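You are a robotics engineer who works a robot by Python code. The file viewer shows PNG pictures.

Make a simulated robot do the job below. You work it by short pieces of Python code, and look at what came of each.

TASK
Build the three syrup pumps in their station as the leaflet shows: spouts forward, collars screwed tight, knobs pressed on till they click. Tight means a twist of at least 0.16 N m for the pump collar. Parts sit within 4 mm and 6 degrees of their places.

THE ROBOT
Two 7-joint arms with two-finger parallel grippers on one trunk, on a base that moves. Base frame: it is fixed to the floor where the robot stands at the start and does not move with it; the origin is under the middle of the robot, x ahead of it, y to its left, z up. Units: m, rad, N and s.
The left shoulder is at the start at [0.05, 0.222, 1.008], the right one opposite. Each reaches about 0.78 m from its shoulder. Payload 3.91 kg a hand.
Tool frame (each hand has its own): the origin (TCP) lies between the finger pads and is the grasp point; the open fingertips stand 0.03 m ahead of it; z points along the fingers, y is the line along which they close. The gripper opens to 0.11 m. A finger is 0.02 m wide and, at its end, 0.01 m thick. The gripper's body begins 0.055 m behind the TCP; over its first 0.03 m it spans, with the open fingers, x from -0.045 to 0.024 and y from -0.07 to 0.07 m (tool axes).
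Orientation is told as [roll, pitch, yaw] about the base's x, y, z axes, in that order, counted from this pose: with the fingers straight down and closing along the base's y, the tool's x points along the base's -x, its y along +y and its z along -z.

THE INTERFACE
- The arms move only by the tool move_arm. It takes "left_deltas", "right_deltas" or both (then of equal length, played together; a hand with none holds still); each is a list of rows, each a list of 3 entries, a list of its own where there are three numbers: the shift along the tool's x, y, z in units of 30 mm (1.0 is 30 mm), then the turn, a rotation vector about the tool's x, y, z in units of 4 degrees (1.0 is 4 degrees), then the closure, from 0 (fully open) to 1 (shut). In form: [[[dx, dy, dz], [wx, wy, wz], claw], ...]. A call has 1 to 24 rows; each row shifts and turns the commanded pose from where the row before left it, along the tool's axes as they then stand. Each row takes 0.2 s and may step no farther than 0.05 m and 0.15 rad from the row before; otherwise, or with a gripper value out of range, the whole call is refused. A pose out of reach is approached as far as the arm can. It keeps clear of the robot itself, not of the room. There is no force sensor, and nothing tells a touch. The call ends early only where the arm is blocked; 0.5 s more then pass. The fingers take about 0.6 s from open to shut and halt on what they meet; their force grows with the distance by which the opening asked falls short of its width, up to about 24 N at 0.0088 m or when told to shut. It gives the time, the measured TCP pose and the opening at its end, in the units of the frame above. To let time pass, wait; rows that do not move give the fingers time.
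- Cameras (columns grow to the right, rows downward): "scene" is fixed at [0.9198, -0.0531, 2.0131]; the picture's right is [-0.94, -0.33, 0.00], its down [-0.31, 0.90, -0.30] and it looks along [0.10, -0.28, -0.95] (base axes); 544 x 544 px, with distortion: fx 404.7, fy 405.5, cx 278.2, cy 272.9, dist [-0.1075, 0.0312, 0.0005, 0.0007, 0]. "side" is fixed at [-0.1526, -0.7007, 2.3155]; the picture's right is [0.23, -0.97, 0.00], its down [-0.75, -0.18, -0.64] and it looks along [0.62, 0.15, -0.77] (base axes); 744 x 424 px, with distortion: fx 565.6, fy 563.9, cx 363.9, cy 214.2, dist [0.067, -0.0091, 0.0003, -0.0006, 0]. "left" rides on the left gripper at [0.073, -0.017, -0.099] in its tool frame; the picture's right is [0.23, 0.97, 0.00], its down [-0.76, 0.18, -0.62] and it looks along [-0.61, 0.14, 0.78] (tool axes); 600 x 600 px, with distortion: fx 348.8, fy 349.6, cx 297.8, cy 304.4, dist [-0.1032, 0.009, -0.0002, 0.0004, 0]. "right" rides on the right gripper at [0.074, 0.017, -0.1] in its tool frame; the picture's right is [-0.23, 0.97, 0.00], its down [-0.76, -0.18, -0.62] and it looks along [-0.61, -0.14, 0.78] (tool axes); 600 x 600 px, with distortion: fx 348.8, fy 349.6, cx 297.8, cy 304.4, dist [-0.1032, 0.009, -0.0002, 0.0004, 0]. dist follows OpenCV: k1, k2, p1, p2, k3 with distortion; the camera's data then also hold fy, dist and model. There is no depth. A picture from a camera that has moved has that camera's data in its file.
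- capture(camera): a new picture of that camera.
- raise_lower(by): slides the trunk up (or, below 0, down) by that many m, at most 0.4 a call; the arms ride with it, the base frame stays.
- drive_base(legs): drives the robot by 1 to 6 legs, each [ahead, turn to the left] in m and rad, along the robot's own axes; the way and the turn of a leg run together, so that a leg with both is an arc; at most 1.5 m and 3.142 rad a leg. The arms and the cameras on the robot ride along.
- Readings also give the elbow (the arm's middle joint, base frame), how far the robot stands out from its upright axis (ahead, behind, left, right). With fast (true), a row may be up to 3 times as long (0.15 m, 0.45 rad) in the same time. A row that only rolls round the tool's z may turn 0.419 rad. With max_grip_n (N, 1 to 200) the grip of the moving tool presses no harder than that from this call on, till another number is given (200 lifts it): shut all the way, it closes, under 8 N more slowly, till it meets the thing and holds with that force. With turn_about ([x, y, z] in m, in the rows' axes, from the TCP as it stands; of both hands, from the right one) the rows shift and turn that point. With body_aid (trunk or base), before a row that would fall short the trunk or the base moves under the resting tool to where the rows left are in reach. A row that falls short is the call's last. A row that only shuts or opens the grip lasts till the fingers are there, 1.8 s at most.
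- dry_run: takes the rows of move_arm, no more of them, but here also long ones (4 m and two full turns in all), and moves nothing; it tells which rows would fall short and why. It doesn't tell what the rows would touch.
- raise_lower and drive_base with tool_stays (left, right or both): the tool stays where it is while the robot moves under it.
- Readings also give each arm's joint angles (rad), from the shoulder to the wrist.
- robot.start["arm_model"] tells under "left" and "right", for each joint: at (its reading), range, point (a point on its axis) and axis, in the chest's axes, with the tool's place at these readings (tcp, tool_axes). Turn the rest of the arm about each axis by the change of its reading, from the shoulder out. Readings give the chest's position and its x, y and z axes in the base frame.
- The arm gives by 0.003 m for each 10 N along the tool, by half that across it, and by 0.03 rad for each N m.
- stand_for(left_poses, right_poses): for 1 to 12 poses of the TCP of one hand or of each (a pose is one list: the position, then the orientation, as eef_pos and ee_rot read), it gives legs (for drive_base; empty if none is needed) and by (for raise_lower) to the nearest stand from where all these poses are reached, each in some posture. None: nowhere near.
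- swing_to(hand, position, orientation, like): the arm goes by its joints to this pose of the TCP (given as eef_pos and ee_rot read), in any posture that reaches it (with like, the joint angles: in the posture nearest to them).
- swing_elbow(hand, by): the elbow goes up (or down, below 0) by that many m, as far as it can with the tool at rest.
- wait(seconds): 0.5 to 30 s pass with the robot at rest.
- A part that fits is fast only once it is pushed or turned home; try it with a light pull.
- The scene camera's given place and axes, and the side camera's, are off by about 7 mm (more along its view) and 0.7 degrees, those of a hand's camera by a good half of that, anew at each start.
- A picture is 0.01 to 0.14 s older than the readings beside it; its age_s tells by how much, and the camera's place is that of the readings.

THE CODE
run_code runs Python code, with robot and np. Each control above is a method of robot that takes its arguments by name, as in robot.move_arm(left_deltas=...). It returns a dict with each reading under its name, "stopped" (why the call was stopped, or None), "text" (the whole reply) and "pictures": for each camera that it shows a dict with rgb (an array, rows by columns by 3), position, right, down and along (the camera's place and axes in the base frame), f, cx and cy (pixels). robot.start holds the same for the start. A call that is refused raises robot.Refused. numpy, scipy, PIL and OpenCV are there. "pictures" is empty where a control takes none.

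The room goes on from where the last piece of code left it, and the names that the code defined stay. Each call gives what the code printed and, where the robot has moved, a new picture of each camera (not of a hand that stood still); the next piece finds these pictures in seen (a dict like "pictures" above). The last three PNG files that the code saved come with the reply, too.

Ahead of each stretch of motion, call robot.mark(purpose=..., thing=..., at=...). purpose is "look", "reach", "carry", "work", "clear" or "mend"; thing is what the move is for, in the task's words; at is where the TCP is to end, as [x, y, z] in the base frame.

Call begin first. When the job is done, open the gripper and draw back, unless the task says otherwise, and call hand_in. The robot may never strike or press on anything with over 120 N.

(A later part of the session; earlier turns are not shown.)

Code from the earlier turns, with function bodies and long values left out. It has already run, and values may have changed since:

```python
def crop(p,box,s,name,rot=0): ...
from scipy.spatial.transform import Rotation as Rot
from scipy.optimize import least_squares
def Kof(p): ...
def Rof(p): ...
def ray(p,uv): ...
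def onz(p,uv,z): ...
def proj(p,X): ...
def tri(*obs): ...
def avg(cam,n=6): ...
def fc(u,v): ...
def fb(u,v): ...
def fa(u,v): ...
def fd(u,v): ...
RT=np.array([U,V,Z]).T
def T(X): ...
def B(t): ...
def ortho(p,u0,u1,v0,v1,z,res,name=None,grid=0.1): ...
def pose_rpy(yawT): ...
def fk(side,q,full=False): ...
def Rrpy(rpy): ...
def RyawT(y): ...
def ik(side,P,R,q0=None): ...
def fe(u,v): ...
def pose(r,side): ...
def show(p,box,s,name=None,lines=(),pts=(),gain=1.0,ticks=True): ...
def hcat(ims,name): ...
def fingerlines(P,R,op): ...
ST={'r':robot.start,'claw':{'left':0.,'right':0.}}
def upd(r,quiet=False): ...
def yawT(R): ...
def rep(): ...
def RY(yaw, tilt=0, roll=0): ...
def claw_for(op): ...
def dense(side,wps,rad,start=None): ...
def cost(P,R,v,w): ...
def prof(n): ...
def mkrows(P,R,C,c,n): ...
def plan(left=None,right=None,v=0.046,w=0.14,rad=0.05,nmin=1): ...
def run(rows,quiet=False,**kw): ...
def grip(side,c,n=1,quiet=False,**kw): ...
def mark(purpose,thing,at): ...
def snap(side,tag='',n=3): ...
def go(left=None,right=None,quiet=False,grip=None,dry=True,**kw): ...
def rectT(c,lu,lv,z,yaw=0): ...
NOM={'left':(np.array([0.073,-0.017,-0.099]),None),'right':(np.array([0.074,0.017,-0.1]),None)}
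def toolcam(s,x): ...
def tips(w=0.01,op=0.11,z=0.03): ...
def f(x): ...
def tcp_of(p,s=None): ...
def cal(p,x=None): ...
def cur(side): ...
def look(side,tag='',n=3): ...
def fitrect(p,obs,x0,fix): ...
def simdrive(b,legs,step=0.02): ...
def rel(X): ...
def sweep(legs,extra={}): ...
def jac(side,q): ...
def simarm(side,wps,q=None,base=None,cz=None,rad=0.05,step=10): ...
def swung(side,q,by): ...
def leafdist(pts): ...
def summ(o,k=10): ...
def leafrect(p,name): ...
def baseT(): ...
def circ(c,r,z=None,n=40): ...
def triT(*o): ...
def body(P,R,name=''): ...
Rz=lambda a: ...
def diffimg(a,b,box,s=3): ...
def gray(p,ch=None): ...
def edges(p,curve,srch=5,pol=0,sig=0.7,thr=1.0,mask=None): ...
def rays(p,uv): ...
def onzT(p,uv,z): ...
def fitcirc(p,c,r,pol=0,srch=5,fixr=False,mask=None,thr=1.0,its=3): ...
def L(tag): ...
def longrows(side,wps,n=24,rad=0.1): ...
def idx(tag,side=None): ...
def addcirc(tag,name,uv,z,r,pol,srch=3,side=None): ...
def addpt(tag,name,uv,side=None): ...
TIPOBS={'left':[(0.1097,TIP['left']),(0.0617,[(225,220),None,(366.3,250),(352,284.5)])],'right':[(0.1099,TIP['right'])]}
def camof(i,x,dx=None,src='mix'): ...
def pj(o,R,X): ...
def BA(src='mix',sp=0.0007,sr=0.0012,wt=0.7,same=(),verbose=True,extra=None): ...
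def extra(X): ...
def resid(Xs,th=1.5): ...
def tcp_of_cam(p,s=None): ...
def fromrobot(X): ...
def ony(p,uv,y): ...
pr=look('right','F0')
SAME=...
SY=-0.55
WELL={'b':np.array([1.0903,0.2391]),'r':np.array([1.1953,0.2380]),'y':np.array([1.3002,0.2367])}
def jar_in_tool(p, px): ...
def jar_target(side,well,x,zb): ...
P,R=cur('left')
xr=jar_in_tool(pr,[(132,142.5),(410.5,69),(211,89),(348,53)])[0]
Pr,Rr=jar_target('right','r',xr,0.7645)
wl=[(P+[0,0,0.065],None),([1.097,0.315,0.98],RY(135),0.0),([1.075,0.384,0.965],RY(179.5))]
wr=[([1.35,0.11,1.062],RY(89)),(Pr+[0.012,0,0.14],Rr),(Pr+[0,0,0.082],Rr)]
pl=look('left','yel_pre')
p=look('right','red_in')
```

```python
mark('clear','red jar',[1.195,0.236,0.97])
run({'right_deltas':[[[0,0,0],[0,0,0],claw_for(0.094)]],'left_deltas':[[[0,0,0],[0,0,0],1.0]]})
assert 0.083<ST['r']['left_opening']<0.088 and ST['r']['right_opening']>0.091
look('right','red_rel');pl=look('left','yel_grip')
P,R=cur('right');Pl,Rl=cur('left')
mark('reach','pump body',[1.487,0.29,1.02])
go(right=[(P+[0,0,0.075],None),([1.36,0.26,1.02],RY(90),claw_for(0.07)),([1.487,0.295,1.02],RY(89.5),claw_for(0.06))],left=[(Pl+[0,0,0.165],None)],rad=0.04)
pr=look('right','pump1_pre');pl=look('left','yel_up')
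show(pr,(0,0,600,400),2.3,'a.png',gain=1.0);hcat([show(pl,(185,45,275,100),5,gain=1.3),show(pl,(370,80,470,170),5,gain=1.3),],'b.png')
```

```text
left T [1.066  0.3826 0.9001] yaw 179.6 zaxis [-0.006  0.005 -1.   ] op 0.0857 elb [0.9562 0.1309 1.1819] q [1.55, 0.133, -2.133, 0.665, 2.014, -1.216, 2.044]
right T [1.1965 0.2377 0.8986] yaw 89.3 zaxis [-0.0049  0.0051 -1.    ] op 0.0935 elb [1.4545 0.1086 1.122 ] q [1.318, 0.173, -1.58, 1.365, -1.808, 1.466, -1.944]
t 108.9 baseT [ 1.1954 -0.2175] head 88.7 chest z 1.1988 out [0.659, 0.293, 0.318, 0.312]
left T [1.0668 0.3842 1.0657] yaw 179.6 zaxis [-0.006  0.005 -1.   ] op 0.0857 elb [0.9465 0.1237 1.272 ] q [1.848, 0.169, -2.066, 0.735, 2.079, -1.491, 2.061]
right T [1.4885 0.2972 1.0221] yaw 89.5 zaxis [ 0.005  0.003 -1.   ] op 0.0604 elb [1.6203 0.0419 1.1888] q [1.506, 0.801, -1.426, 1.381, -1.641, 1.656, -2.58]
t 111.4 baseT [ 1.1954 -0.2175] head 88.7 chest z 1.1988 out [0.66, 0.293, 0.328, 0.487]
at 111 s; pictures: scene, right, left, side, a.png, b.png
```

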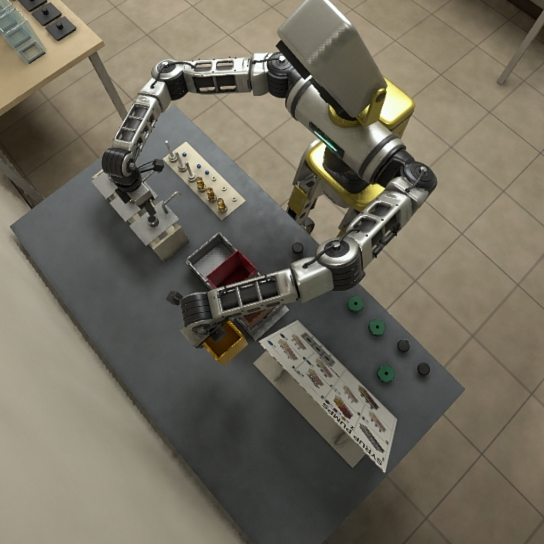

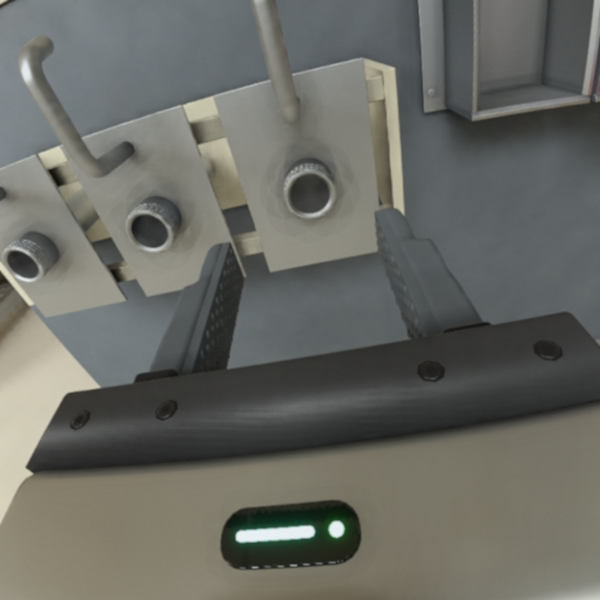

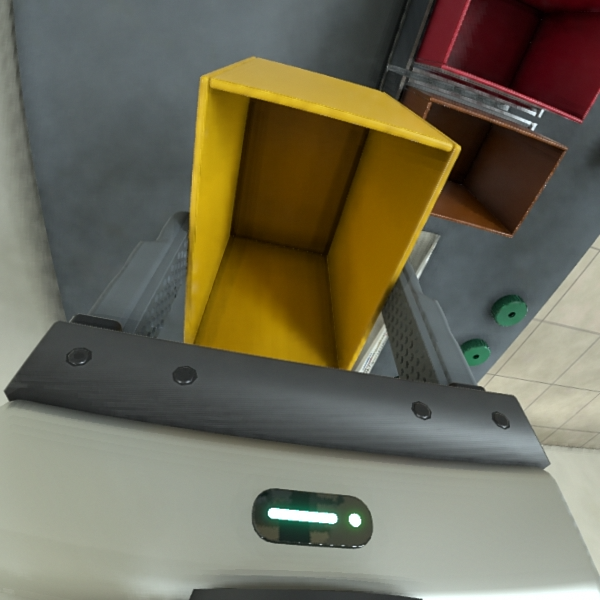

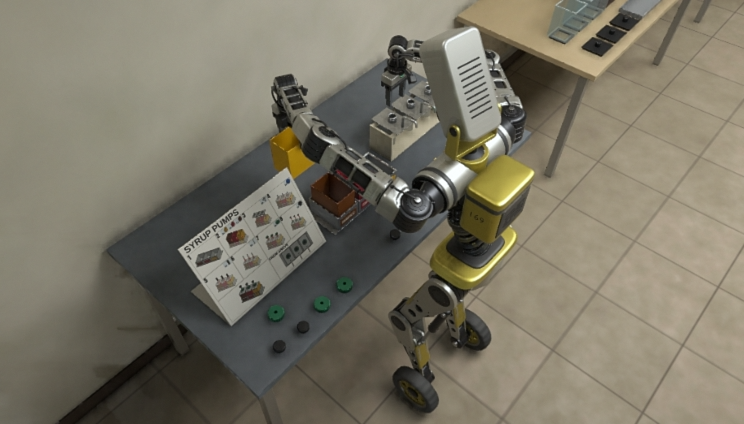

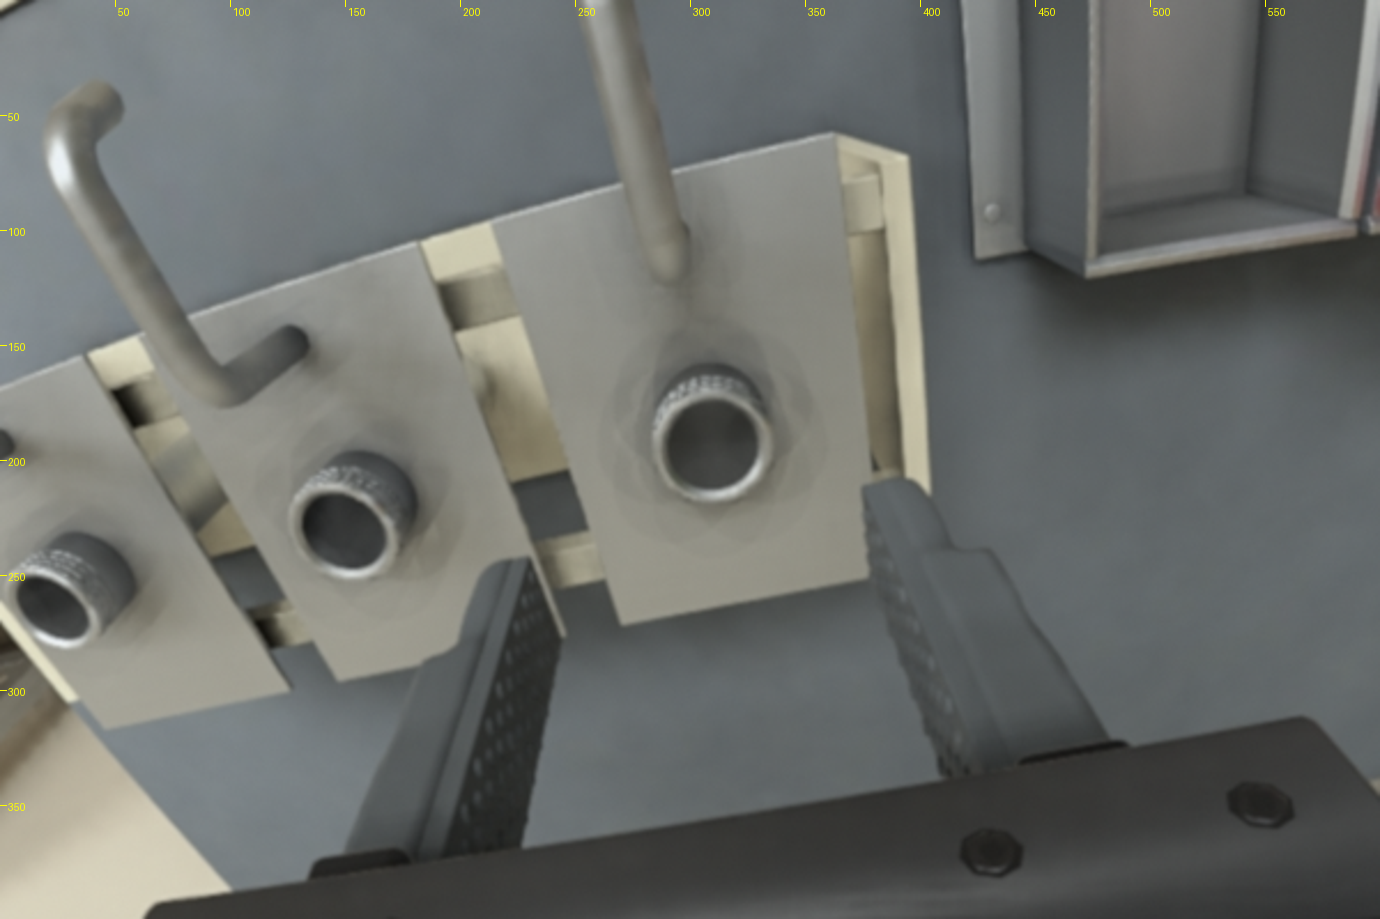

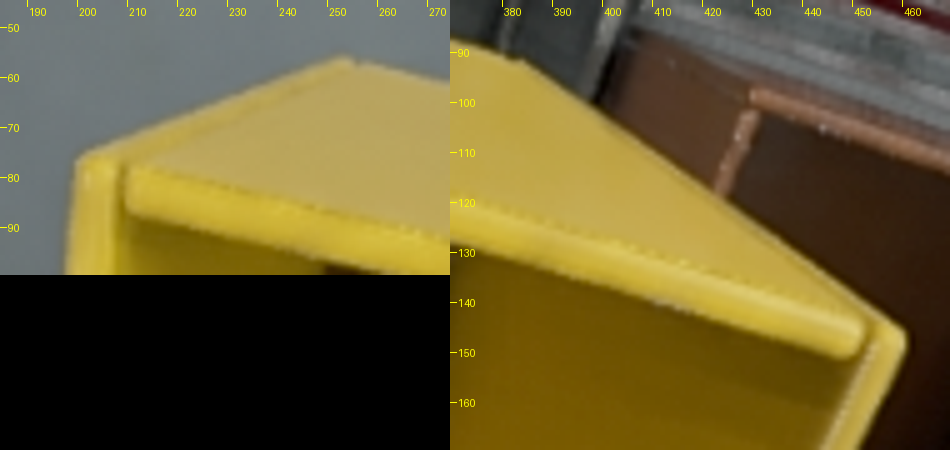

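```python
CMD={s:(T(pose(ST['r'],s)[0]),RT.T@pose(ST['r'],s)[1]) for s in('left','right')}
HIST=[]
def eef(s):
    P,R=pose(ST['r'],s);return T(P),RT.T@R
def run(rows,quiet=False,**kw):
    n=len(next(iter(rows.values())));k=int(np.ceil(n/24));m=int(np.ceil(n/k))
    for i in range(0,n,m):
        r=robot.move_arm(**{a:b[i:i+m] for a,b in rows.items()},**kw)
        upd(r,True)
        for a,b in rows.items():
            s=a[:-7];ST['claw'][s]=b[min(i+m,n)-1][2];P,R=CMD[s]
            for sh,w,_ in b[i:i+m]:
                P=P+R@np.array(sh)*0.03;R=R@Rot.from_rotvec(np.array(w)*np.radians(4)).as_matrix()
            CMD[s]=(P,R)
        if r['stopped']:
            for s in CMD: CMD[s]=eef(s)
            break
    for a in rows:
        s=a[:-7];P,R=eef(s);e=P-CMD[s][0];w=Rot.from_matrix(R@CMD[s][1].T).as_rotvec();HIST.append((s,P,e,w))
        if quiet!=2: print(s,'at',P,'yaw %.1f'%np.degrees(np.arctan2(-R[1,0],-R[0,0])),'tilt',R[:2,2],'op',r[s+'_opening'],'| err mm',(e*1e3).round(1),'mrad',(w*1e3).round(0),'q',r[s+'_joint angles'] if not quiet else '')
    return r
xy=jar_in_tool(pl,[(199.5,75),(461.5,146),(254,55.7),(384,91.5)])[0];print(xy)
Py,Ry=jar_target('left','y',xy,0.7655);print(Py)
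mark('carry','yellow jar',Py)
wl=[([1.2,0.31,1.068],RY(125)),(Py+[0,0.004,0.155],Ry),(Py+[0,0,0.082],Ry)]
summ(simarm('left',wl,rad=.03),20)
go(left=wl,rad=0.03)
p=look('left','yel_over');print(cur('left')[0],Py+[0,0,0.082])
show(p,(0,0,600,400),2,'b.png',lines=[rectT(WELL[k],.1005,.1395,.8313,SY) for k in WELL]+[rectT(WELL[k],.086,.126,.895,SY) for k in 'br'],gain=1.2);
```

```text
[ 0.0018  0.      0.011  -0.003   0.0048  0.0013]
[1.3004 0.2384 0.9065]
[1.0669 0.3846 1.0677] elb [0.9458 0.1227 1.2707] leaf 0.239 q [ 1.85  0.17 -2.07  0.73  2.08 -1.49  2.06]  
[1.1967 0.3113 1.0677] elb [0.982  0.1201 1.2841] leaf 0.290 q [ 1.89  0.05 -1.94  1.02  2.03 -1.45  1.52]  
[1.2908 0.2487 1.0579] elb [1.036  0.1148 1.2784] leaf 0.326 q [ 1.87 -0.13 -1.86  1.07  1.98 -1.43  1.14]  
[1.3004 0.2384 0.9885] elb [1.045  0.12   1.2453] leaf 0.300 q [ 1.76 -0.16 -1.93  1.1   1.92 -1.31  1.2 ]  
left at [1.3007 0.2366 0.9865] yaw 89.6 tilt [0.003 0.005] op 0.0857 | err mm [ 0.4 -1.6 -0.5] mrad [-3. -2.  0.] q [1.763, -0.164, -1.958, 1.108, 1.936, -1.288, 1.197]
[1.3001 0.239  0.9871] [1.3004 0.2384 0.9885]
at 115 s; pictures: scene, left, side, b.png
```

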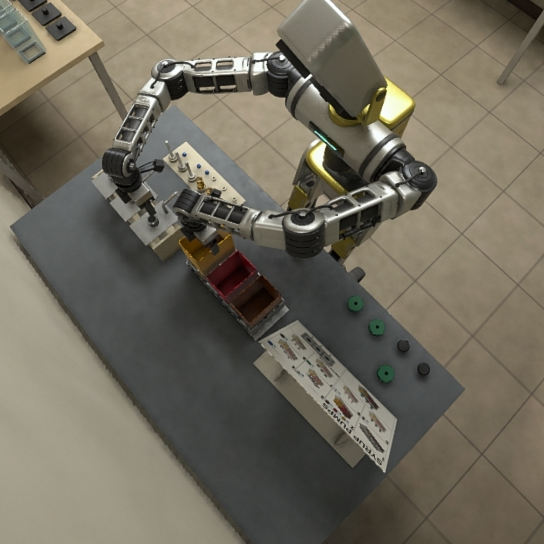

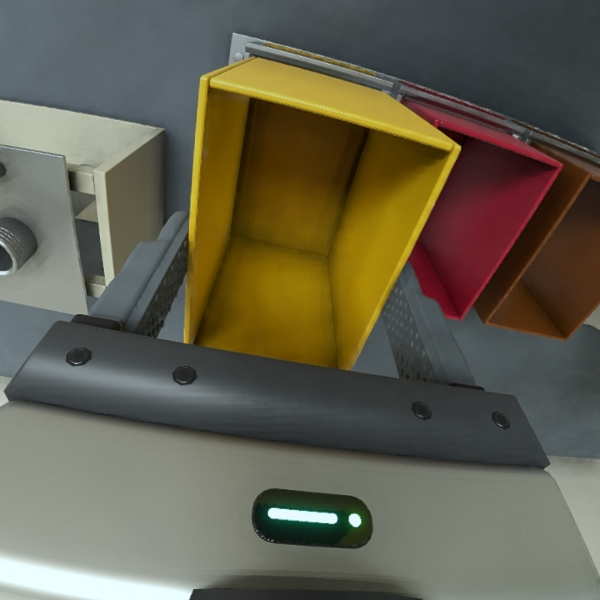

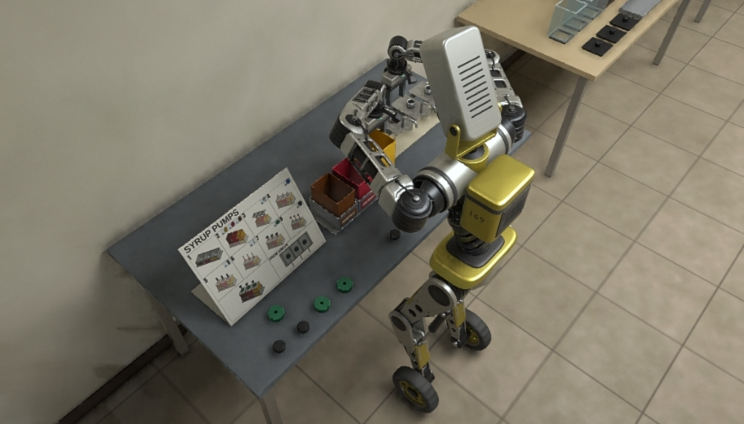

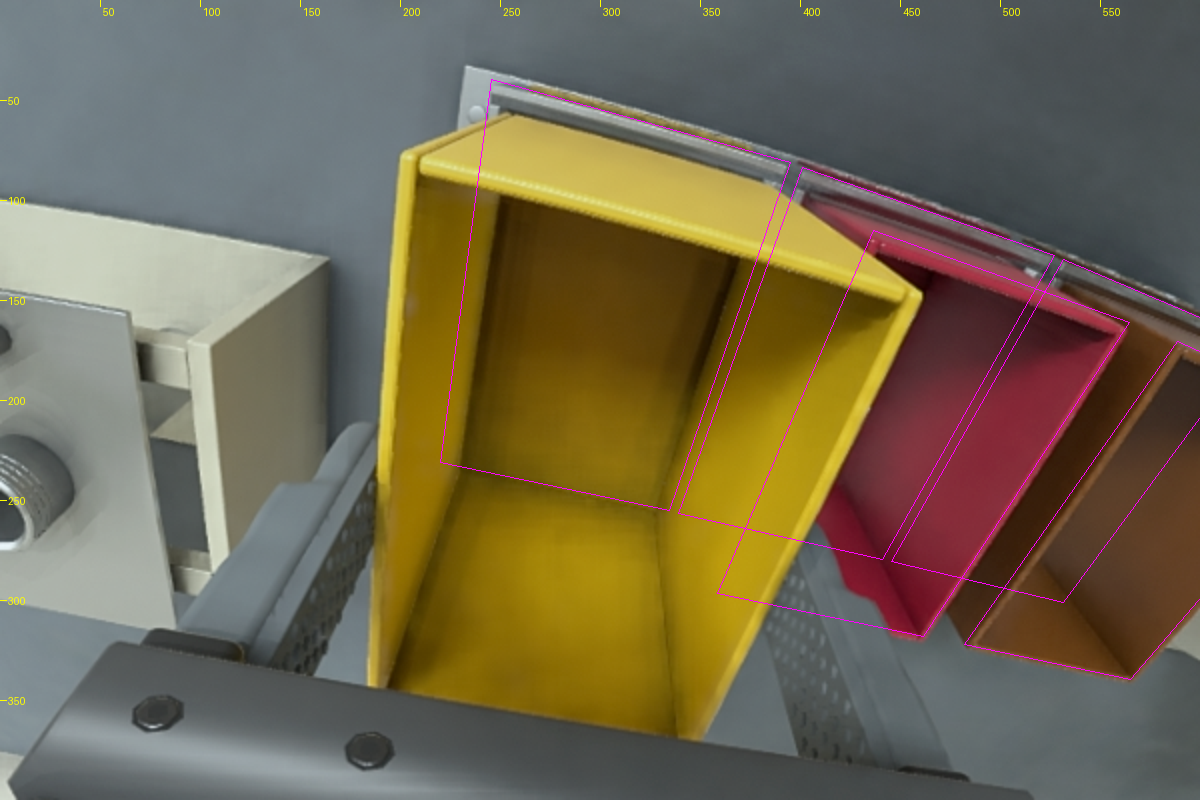

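```python
pl=L('yel_over');pr=L('pump1_pre')
for n,uv in dict(l1FL=(362.5,57),l1BL=None,stBR=(472,120.5),yBL=(590,102.5),rackTFL=(395.3,67.3)).items():
    if uv: addpt('pump1_pre',n,uv)
for n,uv in dict(l1FL=(65.3,155.3),rackTFL=(106,171.5),yFR=(245.5,41),plFR=(232.7,32.5)).items(): addpt('yel_over',n,uv)
for n,uv in dict(yFR=(70,127),stBR=(153.5,280.5),yFL=(197.5,82.5),rFR=(204,80.5),rFL=(354.5,40),rackTFL=(24,282.5)).items(): addpt('red_over',n,uv)
TIPOBS['right'].append((0.0604,[(230.5,241.7),None,(374.7,211.3),None]))
y,Xs=BA('mix',same=SAME,verbose=False);CAL={'left':y[:6],'right':y[6:12]};resid(Xs,2);print({k:Xs[k] for k in('l1FL','rackTFL','stBR','yFR','rFL')})
pr=L('pump1_pre');zl=Xs['l1FL'][2]
for k,uvs in dict(l1=[(362.5,57),(212.5,95.5),(270,271.5)],l2=[(182,104),(246,277),(146.5,296)],l3=[(36.5,154),(126.5,300),(45,316)]).items(): print(k,onzT(pr,uvs,zl).ravel())
for z in(.922,.926,.93):
    print(z,[ (fitcirc(pr,onzT(pr,uv,z)[0],.0125,pol=1,srch=4)[:2]) for uv in[(309,193),(150,231),(23,262)]])
hcat([show(pr,(270,145,350,230),8,gain=1.1),show(L('yel_over'),(0,200,80,290),8,gain=1.1)],'a.png')
```

```text
mix cost 45.0 L [ 0.0072  0.0013 -0.01   -0.007  -0.0024 -0.0042] R [ 0.0004 -0.0042 -0.005  -0.0067  0.0096  0.0022] tip [0.0097 0.002  0.0285] px rms 0.27112269106628006
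sd [0.0004 0.0002 0.0009 0.0011 0.001  0.0009 0.0005 0.0004 0.0011 0.0021 0.0019 0.0015 0.0001 0.0005 0.0013]
  res left knob3_pre jb0 [-1.9 -1. ]
  res left brown_pre jt0 [-2.   1.8]
  res left brown_pre jb0 [-1.   2.1]
  res left col3_rel c2 [2.  1.6]
{'l1FL': array([1.4398, 0.2401, 0.8929]), 'rackTFL': array([1.4198, 0.2502, 0.8837]), 'stBR': array([1.3509, 0.3052, 0.8316]), 'yFR': array([1.3496, 0.1666, 0.8313]), 'rFL': array([1.1448, 0.1684, 0.8313])}
l1 [1.4393 0.2397 0.8929 1.5294 0.239  0.8929 1.5307 0.3693 0.8929]
l2 [1.5491 0.2386 0.8929 1.5512 0.3699 0.8929 1.6416 0.3681 0.8929]
l3 [1.6594 0.2379 0.8929 1.6616 0.3679 0.8929 1.7516 0.3659 0.8929]
0.922 [(array([1.485 , 0.3019, 0.922 ]), np.float64(0.012513653955784488)), (array([1.5925, 0.3011, 0.922 ]), np.float64(0.012105993683616843)), (array([1.7004, 0.3002, 0.922 ]), np.float64(0.011895169815378264))]
0.926 [(array([1.4848, 0.3003, 0.926 ]), np.float64(0.012268759033042819)), (array([1.5902, 0.2996, 0.926 ]), np.float64(0.011869174990572532)), (array([1.696 , 0.2986, 0.926 ]), np.float64(0.011661900372547239))]
0.93 [(array([1.4846, 0.2987, 0.93  ]), np.float64(0.012023868274533112)), (array([1.5878, 0.298 , 0.93  ]), np.float64(0.01163235877277696)), (array([1.6915, 0.2971, 0.93  ]), np.float64(0.011428642301165488))]
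at 115 s; pictures: a.png
```

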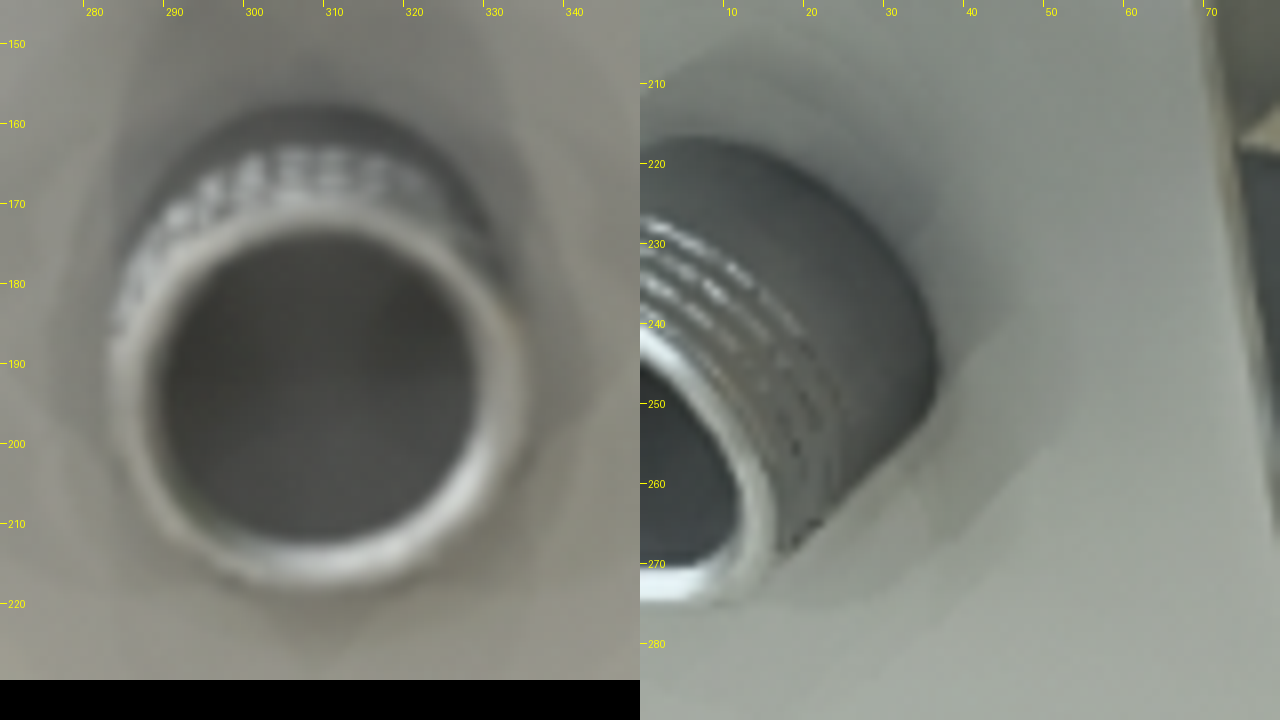

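```python
c,r_,_,_=fitcirc(pr,onzT(pr,(309,193),.917)[0],.0128,pol=1,srch=4);print(c,r_)
N1=np.array([1.4851,0.3041]);RP=RY(89.5)
mark('carry','yellow jar',Py)
go(left=[(Py+[0,0,0.07],Ry),(Py+[0,0,0.0005],Ry)],right=[([*N1,0.97],RP),([*N1,0.926],RP)],v=0.018,rad=0.01)
pl=look('left','yel_in');pr=look('right','pump1_at')
show(pl,(0,0,600,400),2,'b.png',lines=[rectT(WELL[k],.1005,.1395,.8313,SY) for k in WELL]+[rectT(WELL[k],.086,.126,.895,SY) for k in 'bry'],gain=1.2);
show(pr,(150,130,450,380),3.5,'a.png',lines=[circ([*N1,.917],.0128),circ([*N1,.893],.016)]);print(cur('right')[0])
```

```text
[1.4853 0.3038 0.917 ] 0.012819779261178287
left at [1.3    0.2379 0.9083] yaw 89.3 tilt [0.0041 0.0099] op 0.0857 | err mm [-0.4  0.   1.4] mrad [ 2. -5. -2.] q [1.618, -0.202, -2.056, 1.047, 1.869, -1.164, 1.189]
right at [1.4839 0.3028 0.9274] yaw 89.5 tilt [ 0.002 -0.004] op 0.0604 | err mm [-1.7 -0.7 -0.2] mrad [-1. -3. -0.] q [1.361, 0.757, -1.504, 1.302, -1.696, 1.461, -2.606]
[1.4862 0.3018 0.9275]
at 117 s; pictures: scene, right, left, side, b.png, a.png
```

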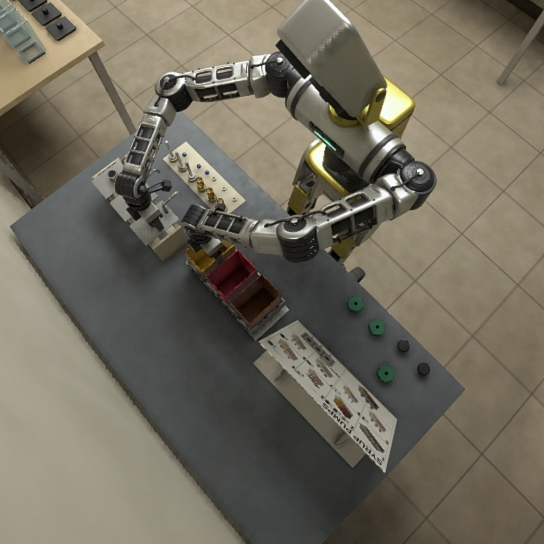

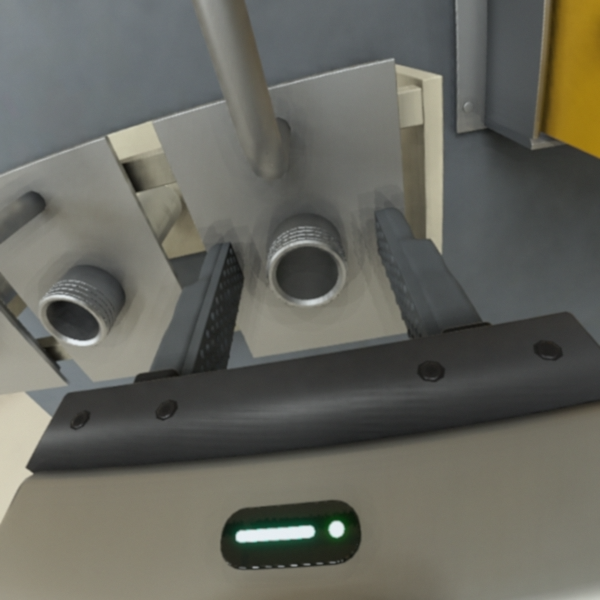

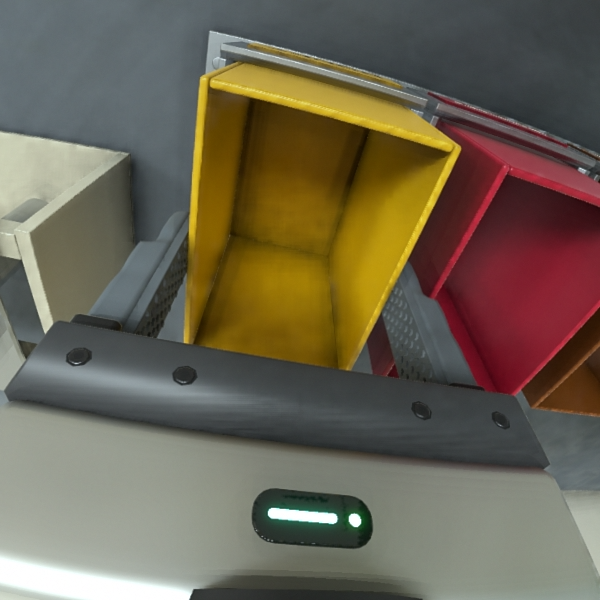

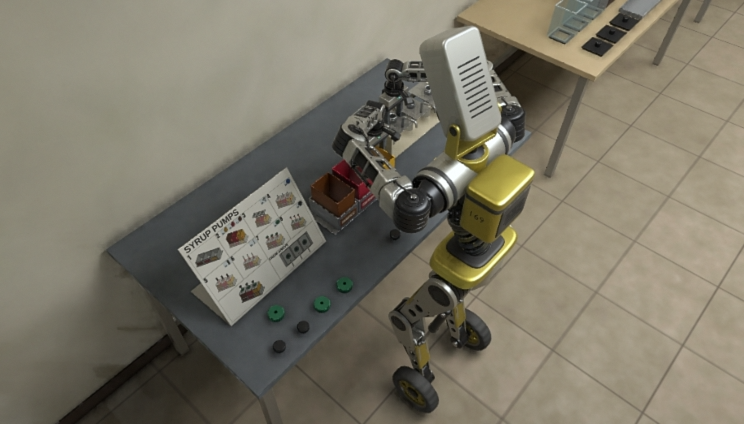

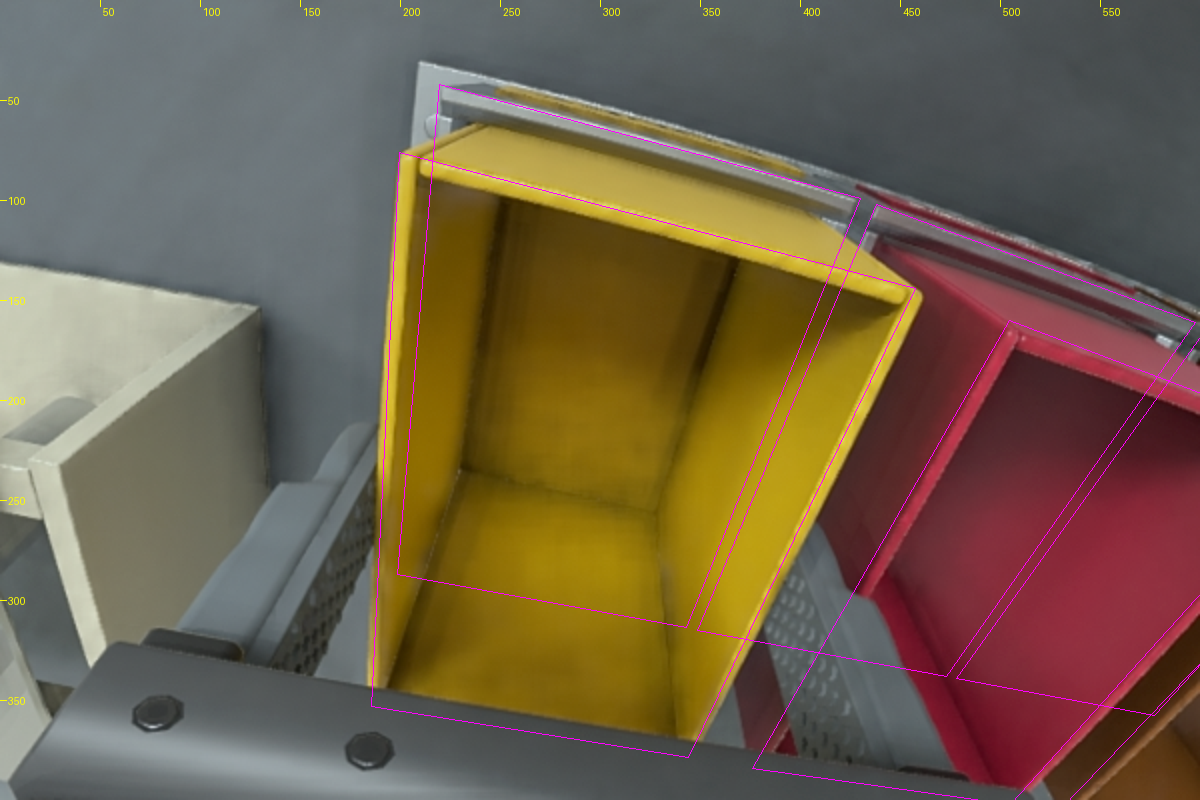

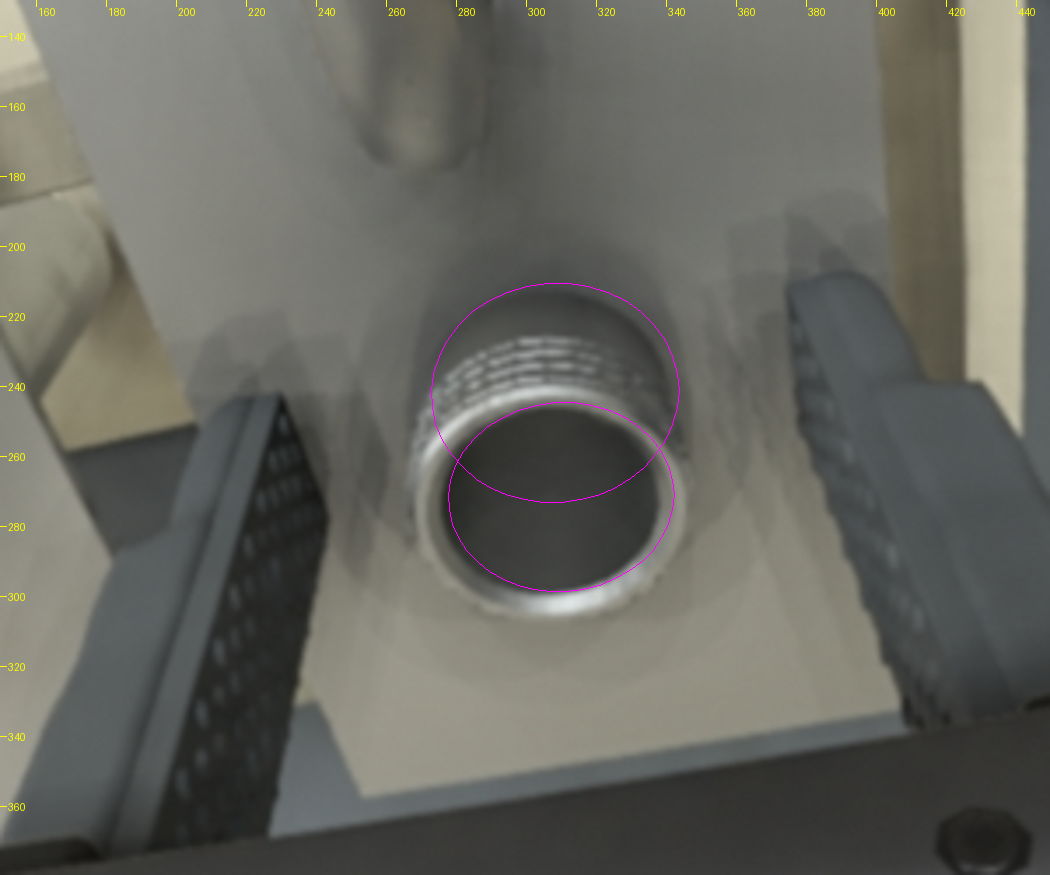

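```python
mark('clear','yellow jar',[0.90,0.08,1.05])
run({'left_deltas':[[[0,0,0],[0,0,0],claw_for(0.094)]],'right_deltas':[[[0,0,0],[0,0,0],1.0]]})
assert 0.028<ST['r']['right_opening']<0.036 and ST['r']['left_opening']>0.091
pr=look('right','pump1_grip')
P,R=cur('right');Pl,Rl=cur('left')
wl=[(Pl+[0,0,0.08],None),([1.12,0.16,1.03],RY(60,15)),([0.90,0.08,1.05],RY(25,35),claw_for(0.085))]
summ(simarm('left',wl,rad=.04),20)
mark('carry','pump body',[*P[:2],1.075])
go(left=wl,right=[([P[0],P[1],1.075],None)],rad=0.04)
pr=look('right','pump1_up');pl=look('left','park')
show(pr,(100,0,500,400),2.5,'a.png');show(pl,(150,100,450,380),4,'b.png');
```

```text
left at [1.2998 0.2374 0.9082] yaw 89.3 tilt [0.0041 0.0099] op 0.0938 | err mm [-0.6 -0.5  1.3] mrad [ 2. -5. -2.] q [1.618, -0.202, -2.056, 1.051, 1.868, -1.162, 1.192]
right at [1.4862 0.3017 0.9279] yaw 89.5 tilt [ 0.003 -0.004] op 0.0313 | err mm [ 0.6 -1.9  0.3] mrad [-1. -4. -0.] q [1.36, 0.759, -1.503, 1.306, -1.696, 1.461, -2.602]
[1.2995 0.2364 0.9078] elb [1.0555 0.12   1.2042] leaf 0.273 q [ 1.62 -0.2  -2.06  1.05  1.87 -1.16  1.19]  
[1.2809 0.2302 0.9888] elb [1.0237 0.1214 1.2588] leaf 0.298 q [ 1.8  -0.09 -1.97  1.23  1.93 -1.25  1.23]  
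[1.1166 0.1593 1.0292] elb [0.828  0.0663 1.3179] leaf 0.303 q [ 2.08  0.58 -2.07  2.17  1.58 -1.03  1.04]  
[0.9  0.08 1.05] elb [ 0.6869 -0.2211  1.1334] leaf 0.339 q [ 2.29  1.93 -2.12  2.35  1.85 -1.33 -0.64]  
left at [0.9042 0.079  1.0489] yaw 24.8 tilt [0.5204 0.2435] op 0.0856 | err mm [ 1.9  0.3 -2.1] mrad [ 4. -4. -5.] q [2.194, 1.918, -2.051, 2.365, 1.864, -1.292, -0.635]
right at [1.4846 0.3008 1.0747] yaw 89.5 tilt [ 0.003 -0.004] op 0.0314 | err mm [-1.1 -2.3 -0.7] mrad [-1. -4. -0.] q [1.609, 0.761, -1.41, 1.325, -1.59, 1.765, -2.588]
at 120 s; pictures: scene, right, left, side, a.png, b.png
```

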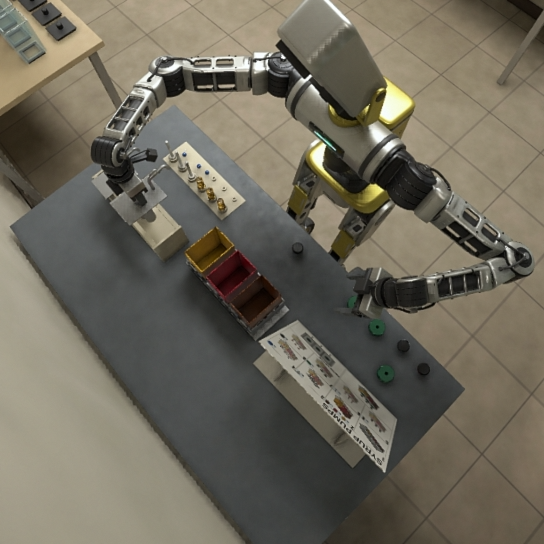

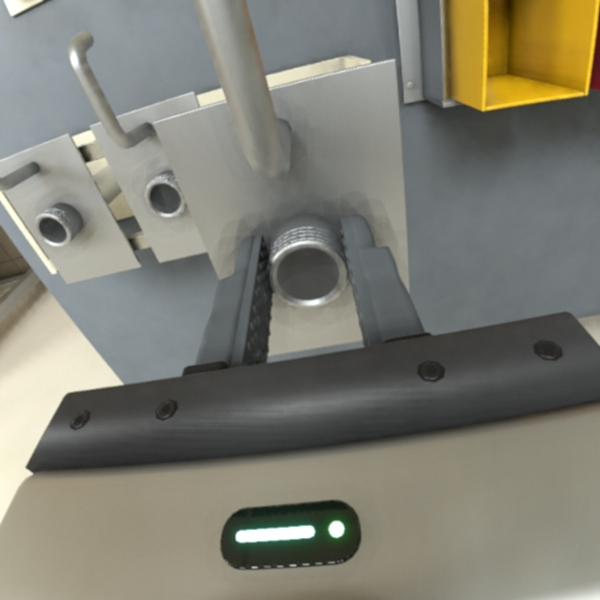

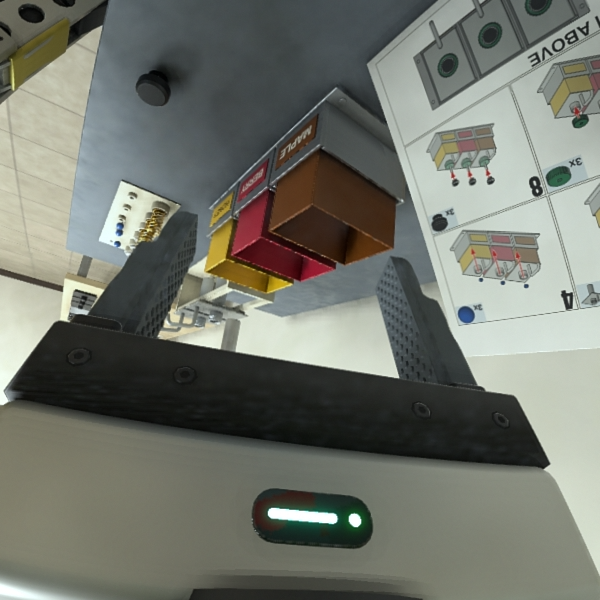

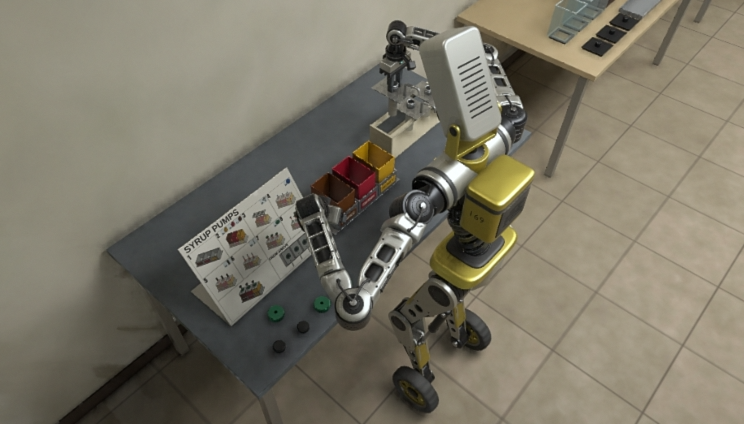

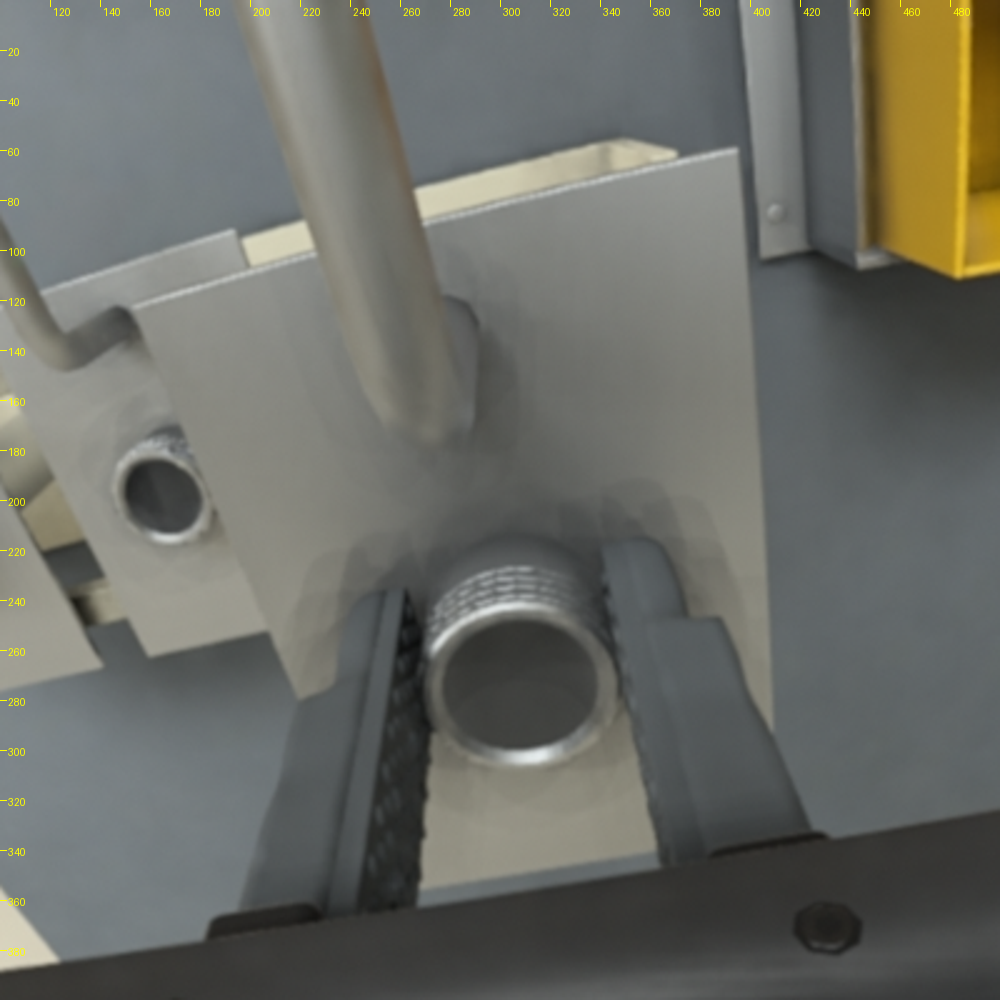

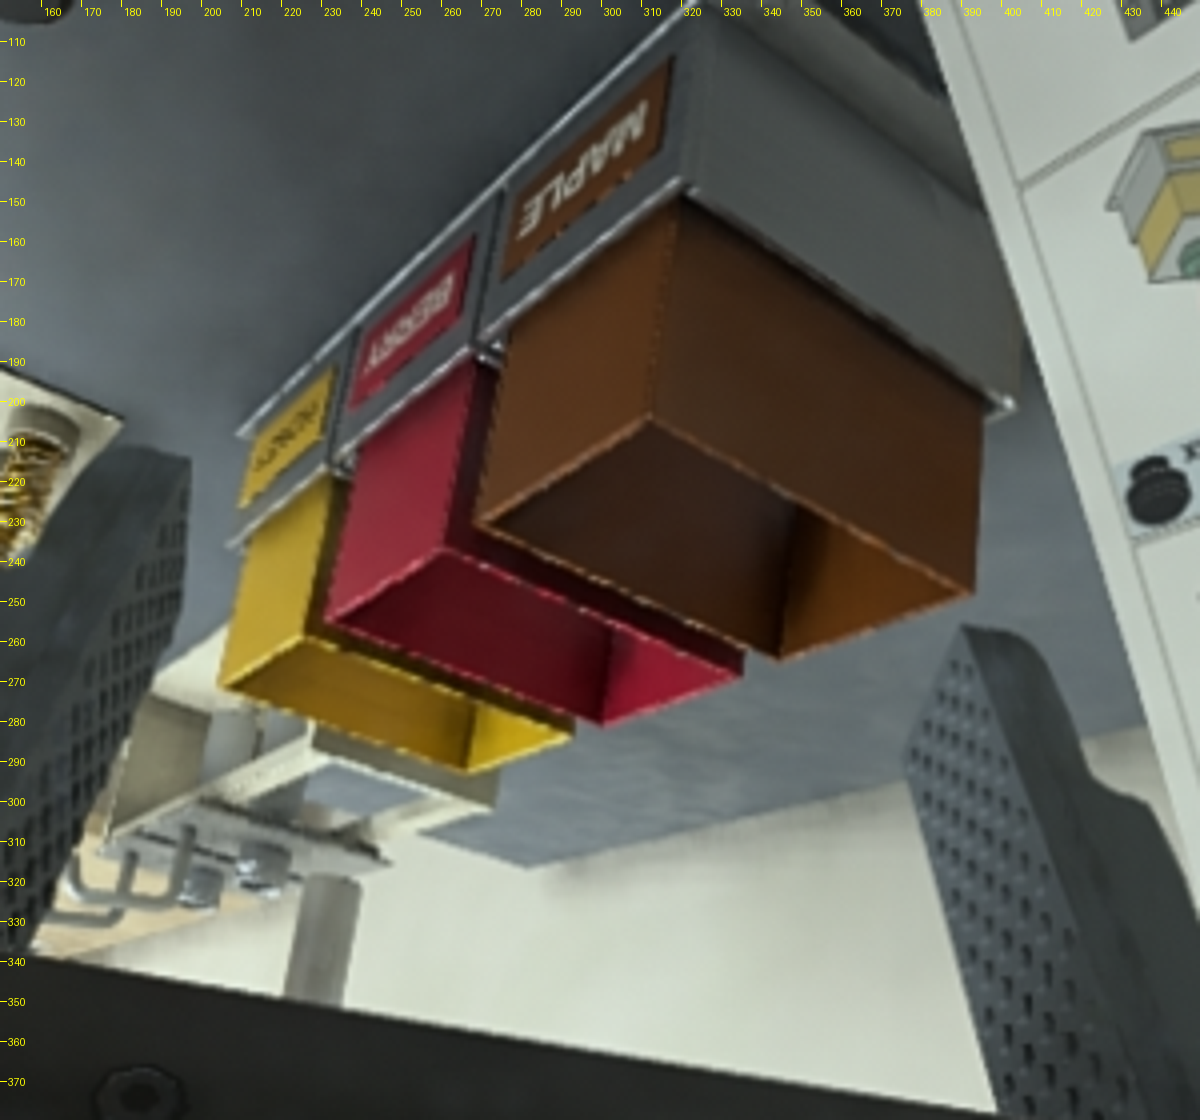

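```python
def zat(p,uv,xy):
    o,dd=ray(p,uv);o=T(o);dd=T(dd);t=(np.array(xy)-o[:2])@dd[:2]/(dd[:2]@dd[:2]);X=o+t*dd;return X
print('tube bottom',zat(pl,(232,319.5),[1.485,.304]))
def tcam(s): return NOM[s][0]+CAL[s][:3],NOM[s][1]@Rot.from_rotvec(CAL[s][3:]).as_matrix()
def toolp(p):
    q=dict(p);o,R=tcam(p['side']);q['position']=o;q['right'],q['down'],q['along']=R.T;return q
def lineedge(p,A,C,n=25,srch=4,pol=0,thr=2):
    # edge pixels along the 3D segment A-C (in p's frame)
    return edges(p,np.linspace(A,C,n),srch,pol,thr=thr)
def dist2curve(e,uv):
    d_=np.linalg.norm(e[:,None]-uv[None],axis=2);j=d_.argmin(1).clip(1,len(uv)-2);t=uv[j+1]-uv[j-1];t/=np.linalg.norm(t,axis=1)[:,None]
    w=e-uv[j];return w[:,0]*t[:,1]-w[:,1]*t[:,0]
def fitmodel(p,curves,x0,prior,pols=None,srch=(5,2.5,2),name=None,box=(100,0,500,400),s=2.5,thr=1.5):
    # curves: function x -> list of Nx3 arrays in p's frame
    x=np.array(x0,float)
    for sr in srch:
        cs=curves(x);E=[edges(p,c,sr,0 if pols is None else pols[i],thr=thr) for i,c in enumerate(cs)]
        def f(x_):
            o=[dist2curve(e,proj(p,c)) for e,c in zip(E,curves(x_)) if len(e)]
            return np.r_[np.concatenate(o)/0.5/2,(x_-x0)/prior]
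        r=least_squares(f,x,loss='cauchy',f_scale=1,x_scale=prior);x=r.x
    if name is not None:
        im=show(p,box,s,lines=curves(x),gain=1.2)
        if name: im.save(name)
        else: return x,im
    return x,float(np.median(np.abs(r.fun[:-len(x)])))
def seg(a,b,n=25): return np.linspace(a,b,n)
def ring(r,z,a0=0,a1=360,n=48):
    a=np.radians(np.linspace(a0,a1,n));return np.stack([r*np.cos(a),r*np.sin(a),0*a+z],1)
def pump_curves(x):
    R=Rot.from_rotvec(x[3:6]);M=[seg([.065,-.044,0],[.065,-.022,0],10),seg([.065,.005,0],[.065,.044,0],15),seg([.063,.045,0],[0.0,.045,0]),seg([.063,-.045,0],[0.01,-.045,0]),seg([-.065,-.015,0],[-.065,.02,0],12),ring(.0128,-.024)]
    return [R.apply(m)+x[:3] for m in M]
x1,e=fitmodel(toolp(pr),pump_curves,[-0.002,0,0.034,0,0,0],np.array([.004,.001,.003,.01,.02,.03]),name='a.png');print(x1,e)
JR={}
for k,ob in dict(b=[(312.5,203.7),(268,231),(344.7,265),(393.5,248)],r=[(260.7,236.5),(231,254.5),(301,281.3),(336,268.5)],y=[(225.3,258.5),(204,271),(267,293.3),(293.5,283.5)]).items():
    JR[k]=fitrect(pl,ob,[*WELL[k],.895,.086,.126,SY],['lu','lv','z']);print(k,JR[k][0],WELL[k])
for tag,k,ob in (('brown_rel','b',[(204,85),(460.5,154)]),):
    print(onzT(L(tag),ob,.895))
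```

```text
tube bottom [1.4859 0.3018 0.9281]
[-0.0028 -0.      0.034  -0.0071 -0.0103 -0.    ] 0.415218347393773
b [ 1.0929  0.2412  0.895   0.086   0.126  -0.5086] [1.0903 0.2391]
r [ 1.1974  0.2409  0.895   0.086   0.126  -0.2267] [1.1953 0.238 ]
y [ 1.3024  0.2393  0.895   0.086   0.126  -0.7322] [1.3002 0.2367]
[[1.1334 0.1756 0.895 ]
 [1.0472 0.1765 0.895 ]]
at 120 s; pictures: a.png
```

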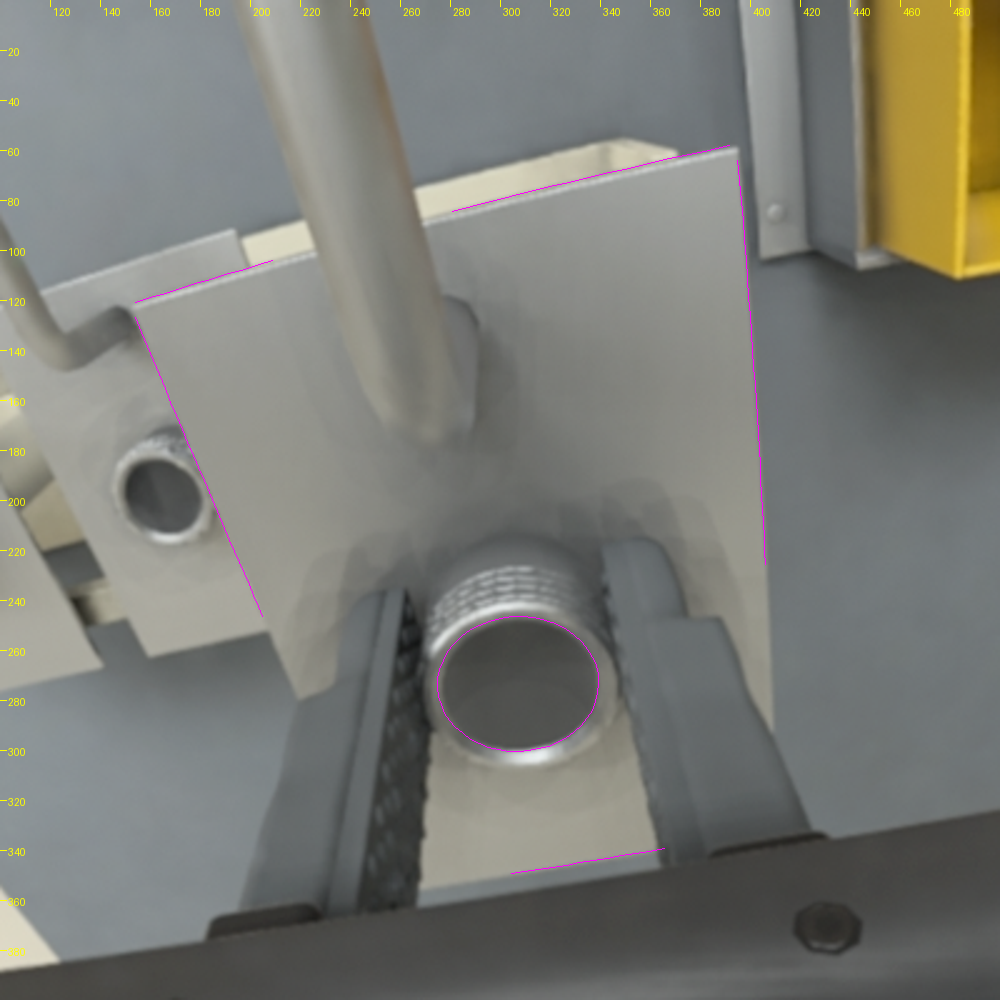

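```python
def pump_target(k,x,z=0.898):
    R=RY(90+SY)@Rot.from_rotvec(x[3:6]*[0.3,0.3,1]).as_matrix().T
    return np.array([*WELL[k],z])-R@x[:3],R
Pp,Rp=pump_target('b',x1);print(Pp)
mark('carry','pump body',Pp)
go(right=[(Pp+[0,0,0.145],Rp),(Pp+[0,0,0.024],Rp)],rad=0.02,v=0.042)
pr=look('right','pump1_over');pl=look('left','pump1_overL');print(cur('right')[0],Pp)
def scene_lines(): return [rectT(WELL[k],.1005,.1395,.8313,SY) for k in WELL]+[rectT(WELL[k],.086,.126,.895,SY) for k in 'bry']
show(pr,(0,0,600,400),2.3,'a.png',lines=scene_lines(),gain=1.2);show(pl,(200,130,420,350),5,'b.png',gain=1.3);
```

```text
[1.0902 0.2364 0.932 ]
right at [1.0901 0.237  0.9549] yaw 89.5 tilt [ 0.003 -0.002] op 0.0314 | err mm [-2.8 -2.9 -3. ] mrad [-1. -3.  2.] q [1.44, -0.188, -1.576, 1.014, -1.688, 1.524, -1.948]
[1.0888 0.2383 0.9546] [1.0902 0.2364 0.932 ]
at 124 s; pictures: scene, right, side, a.png, b.png
```

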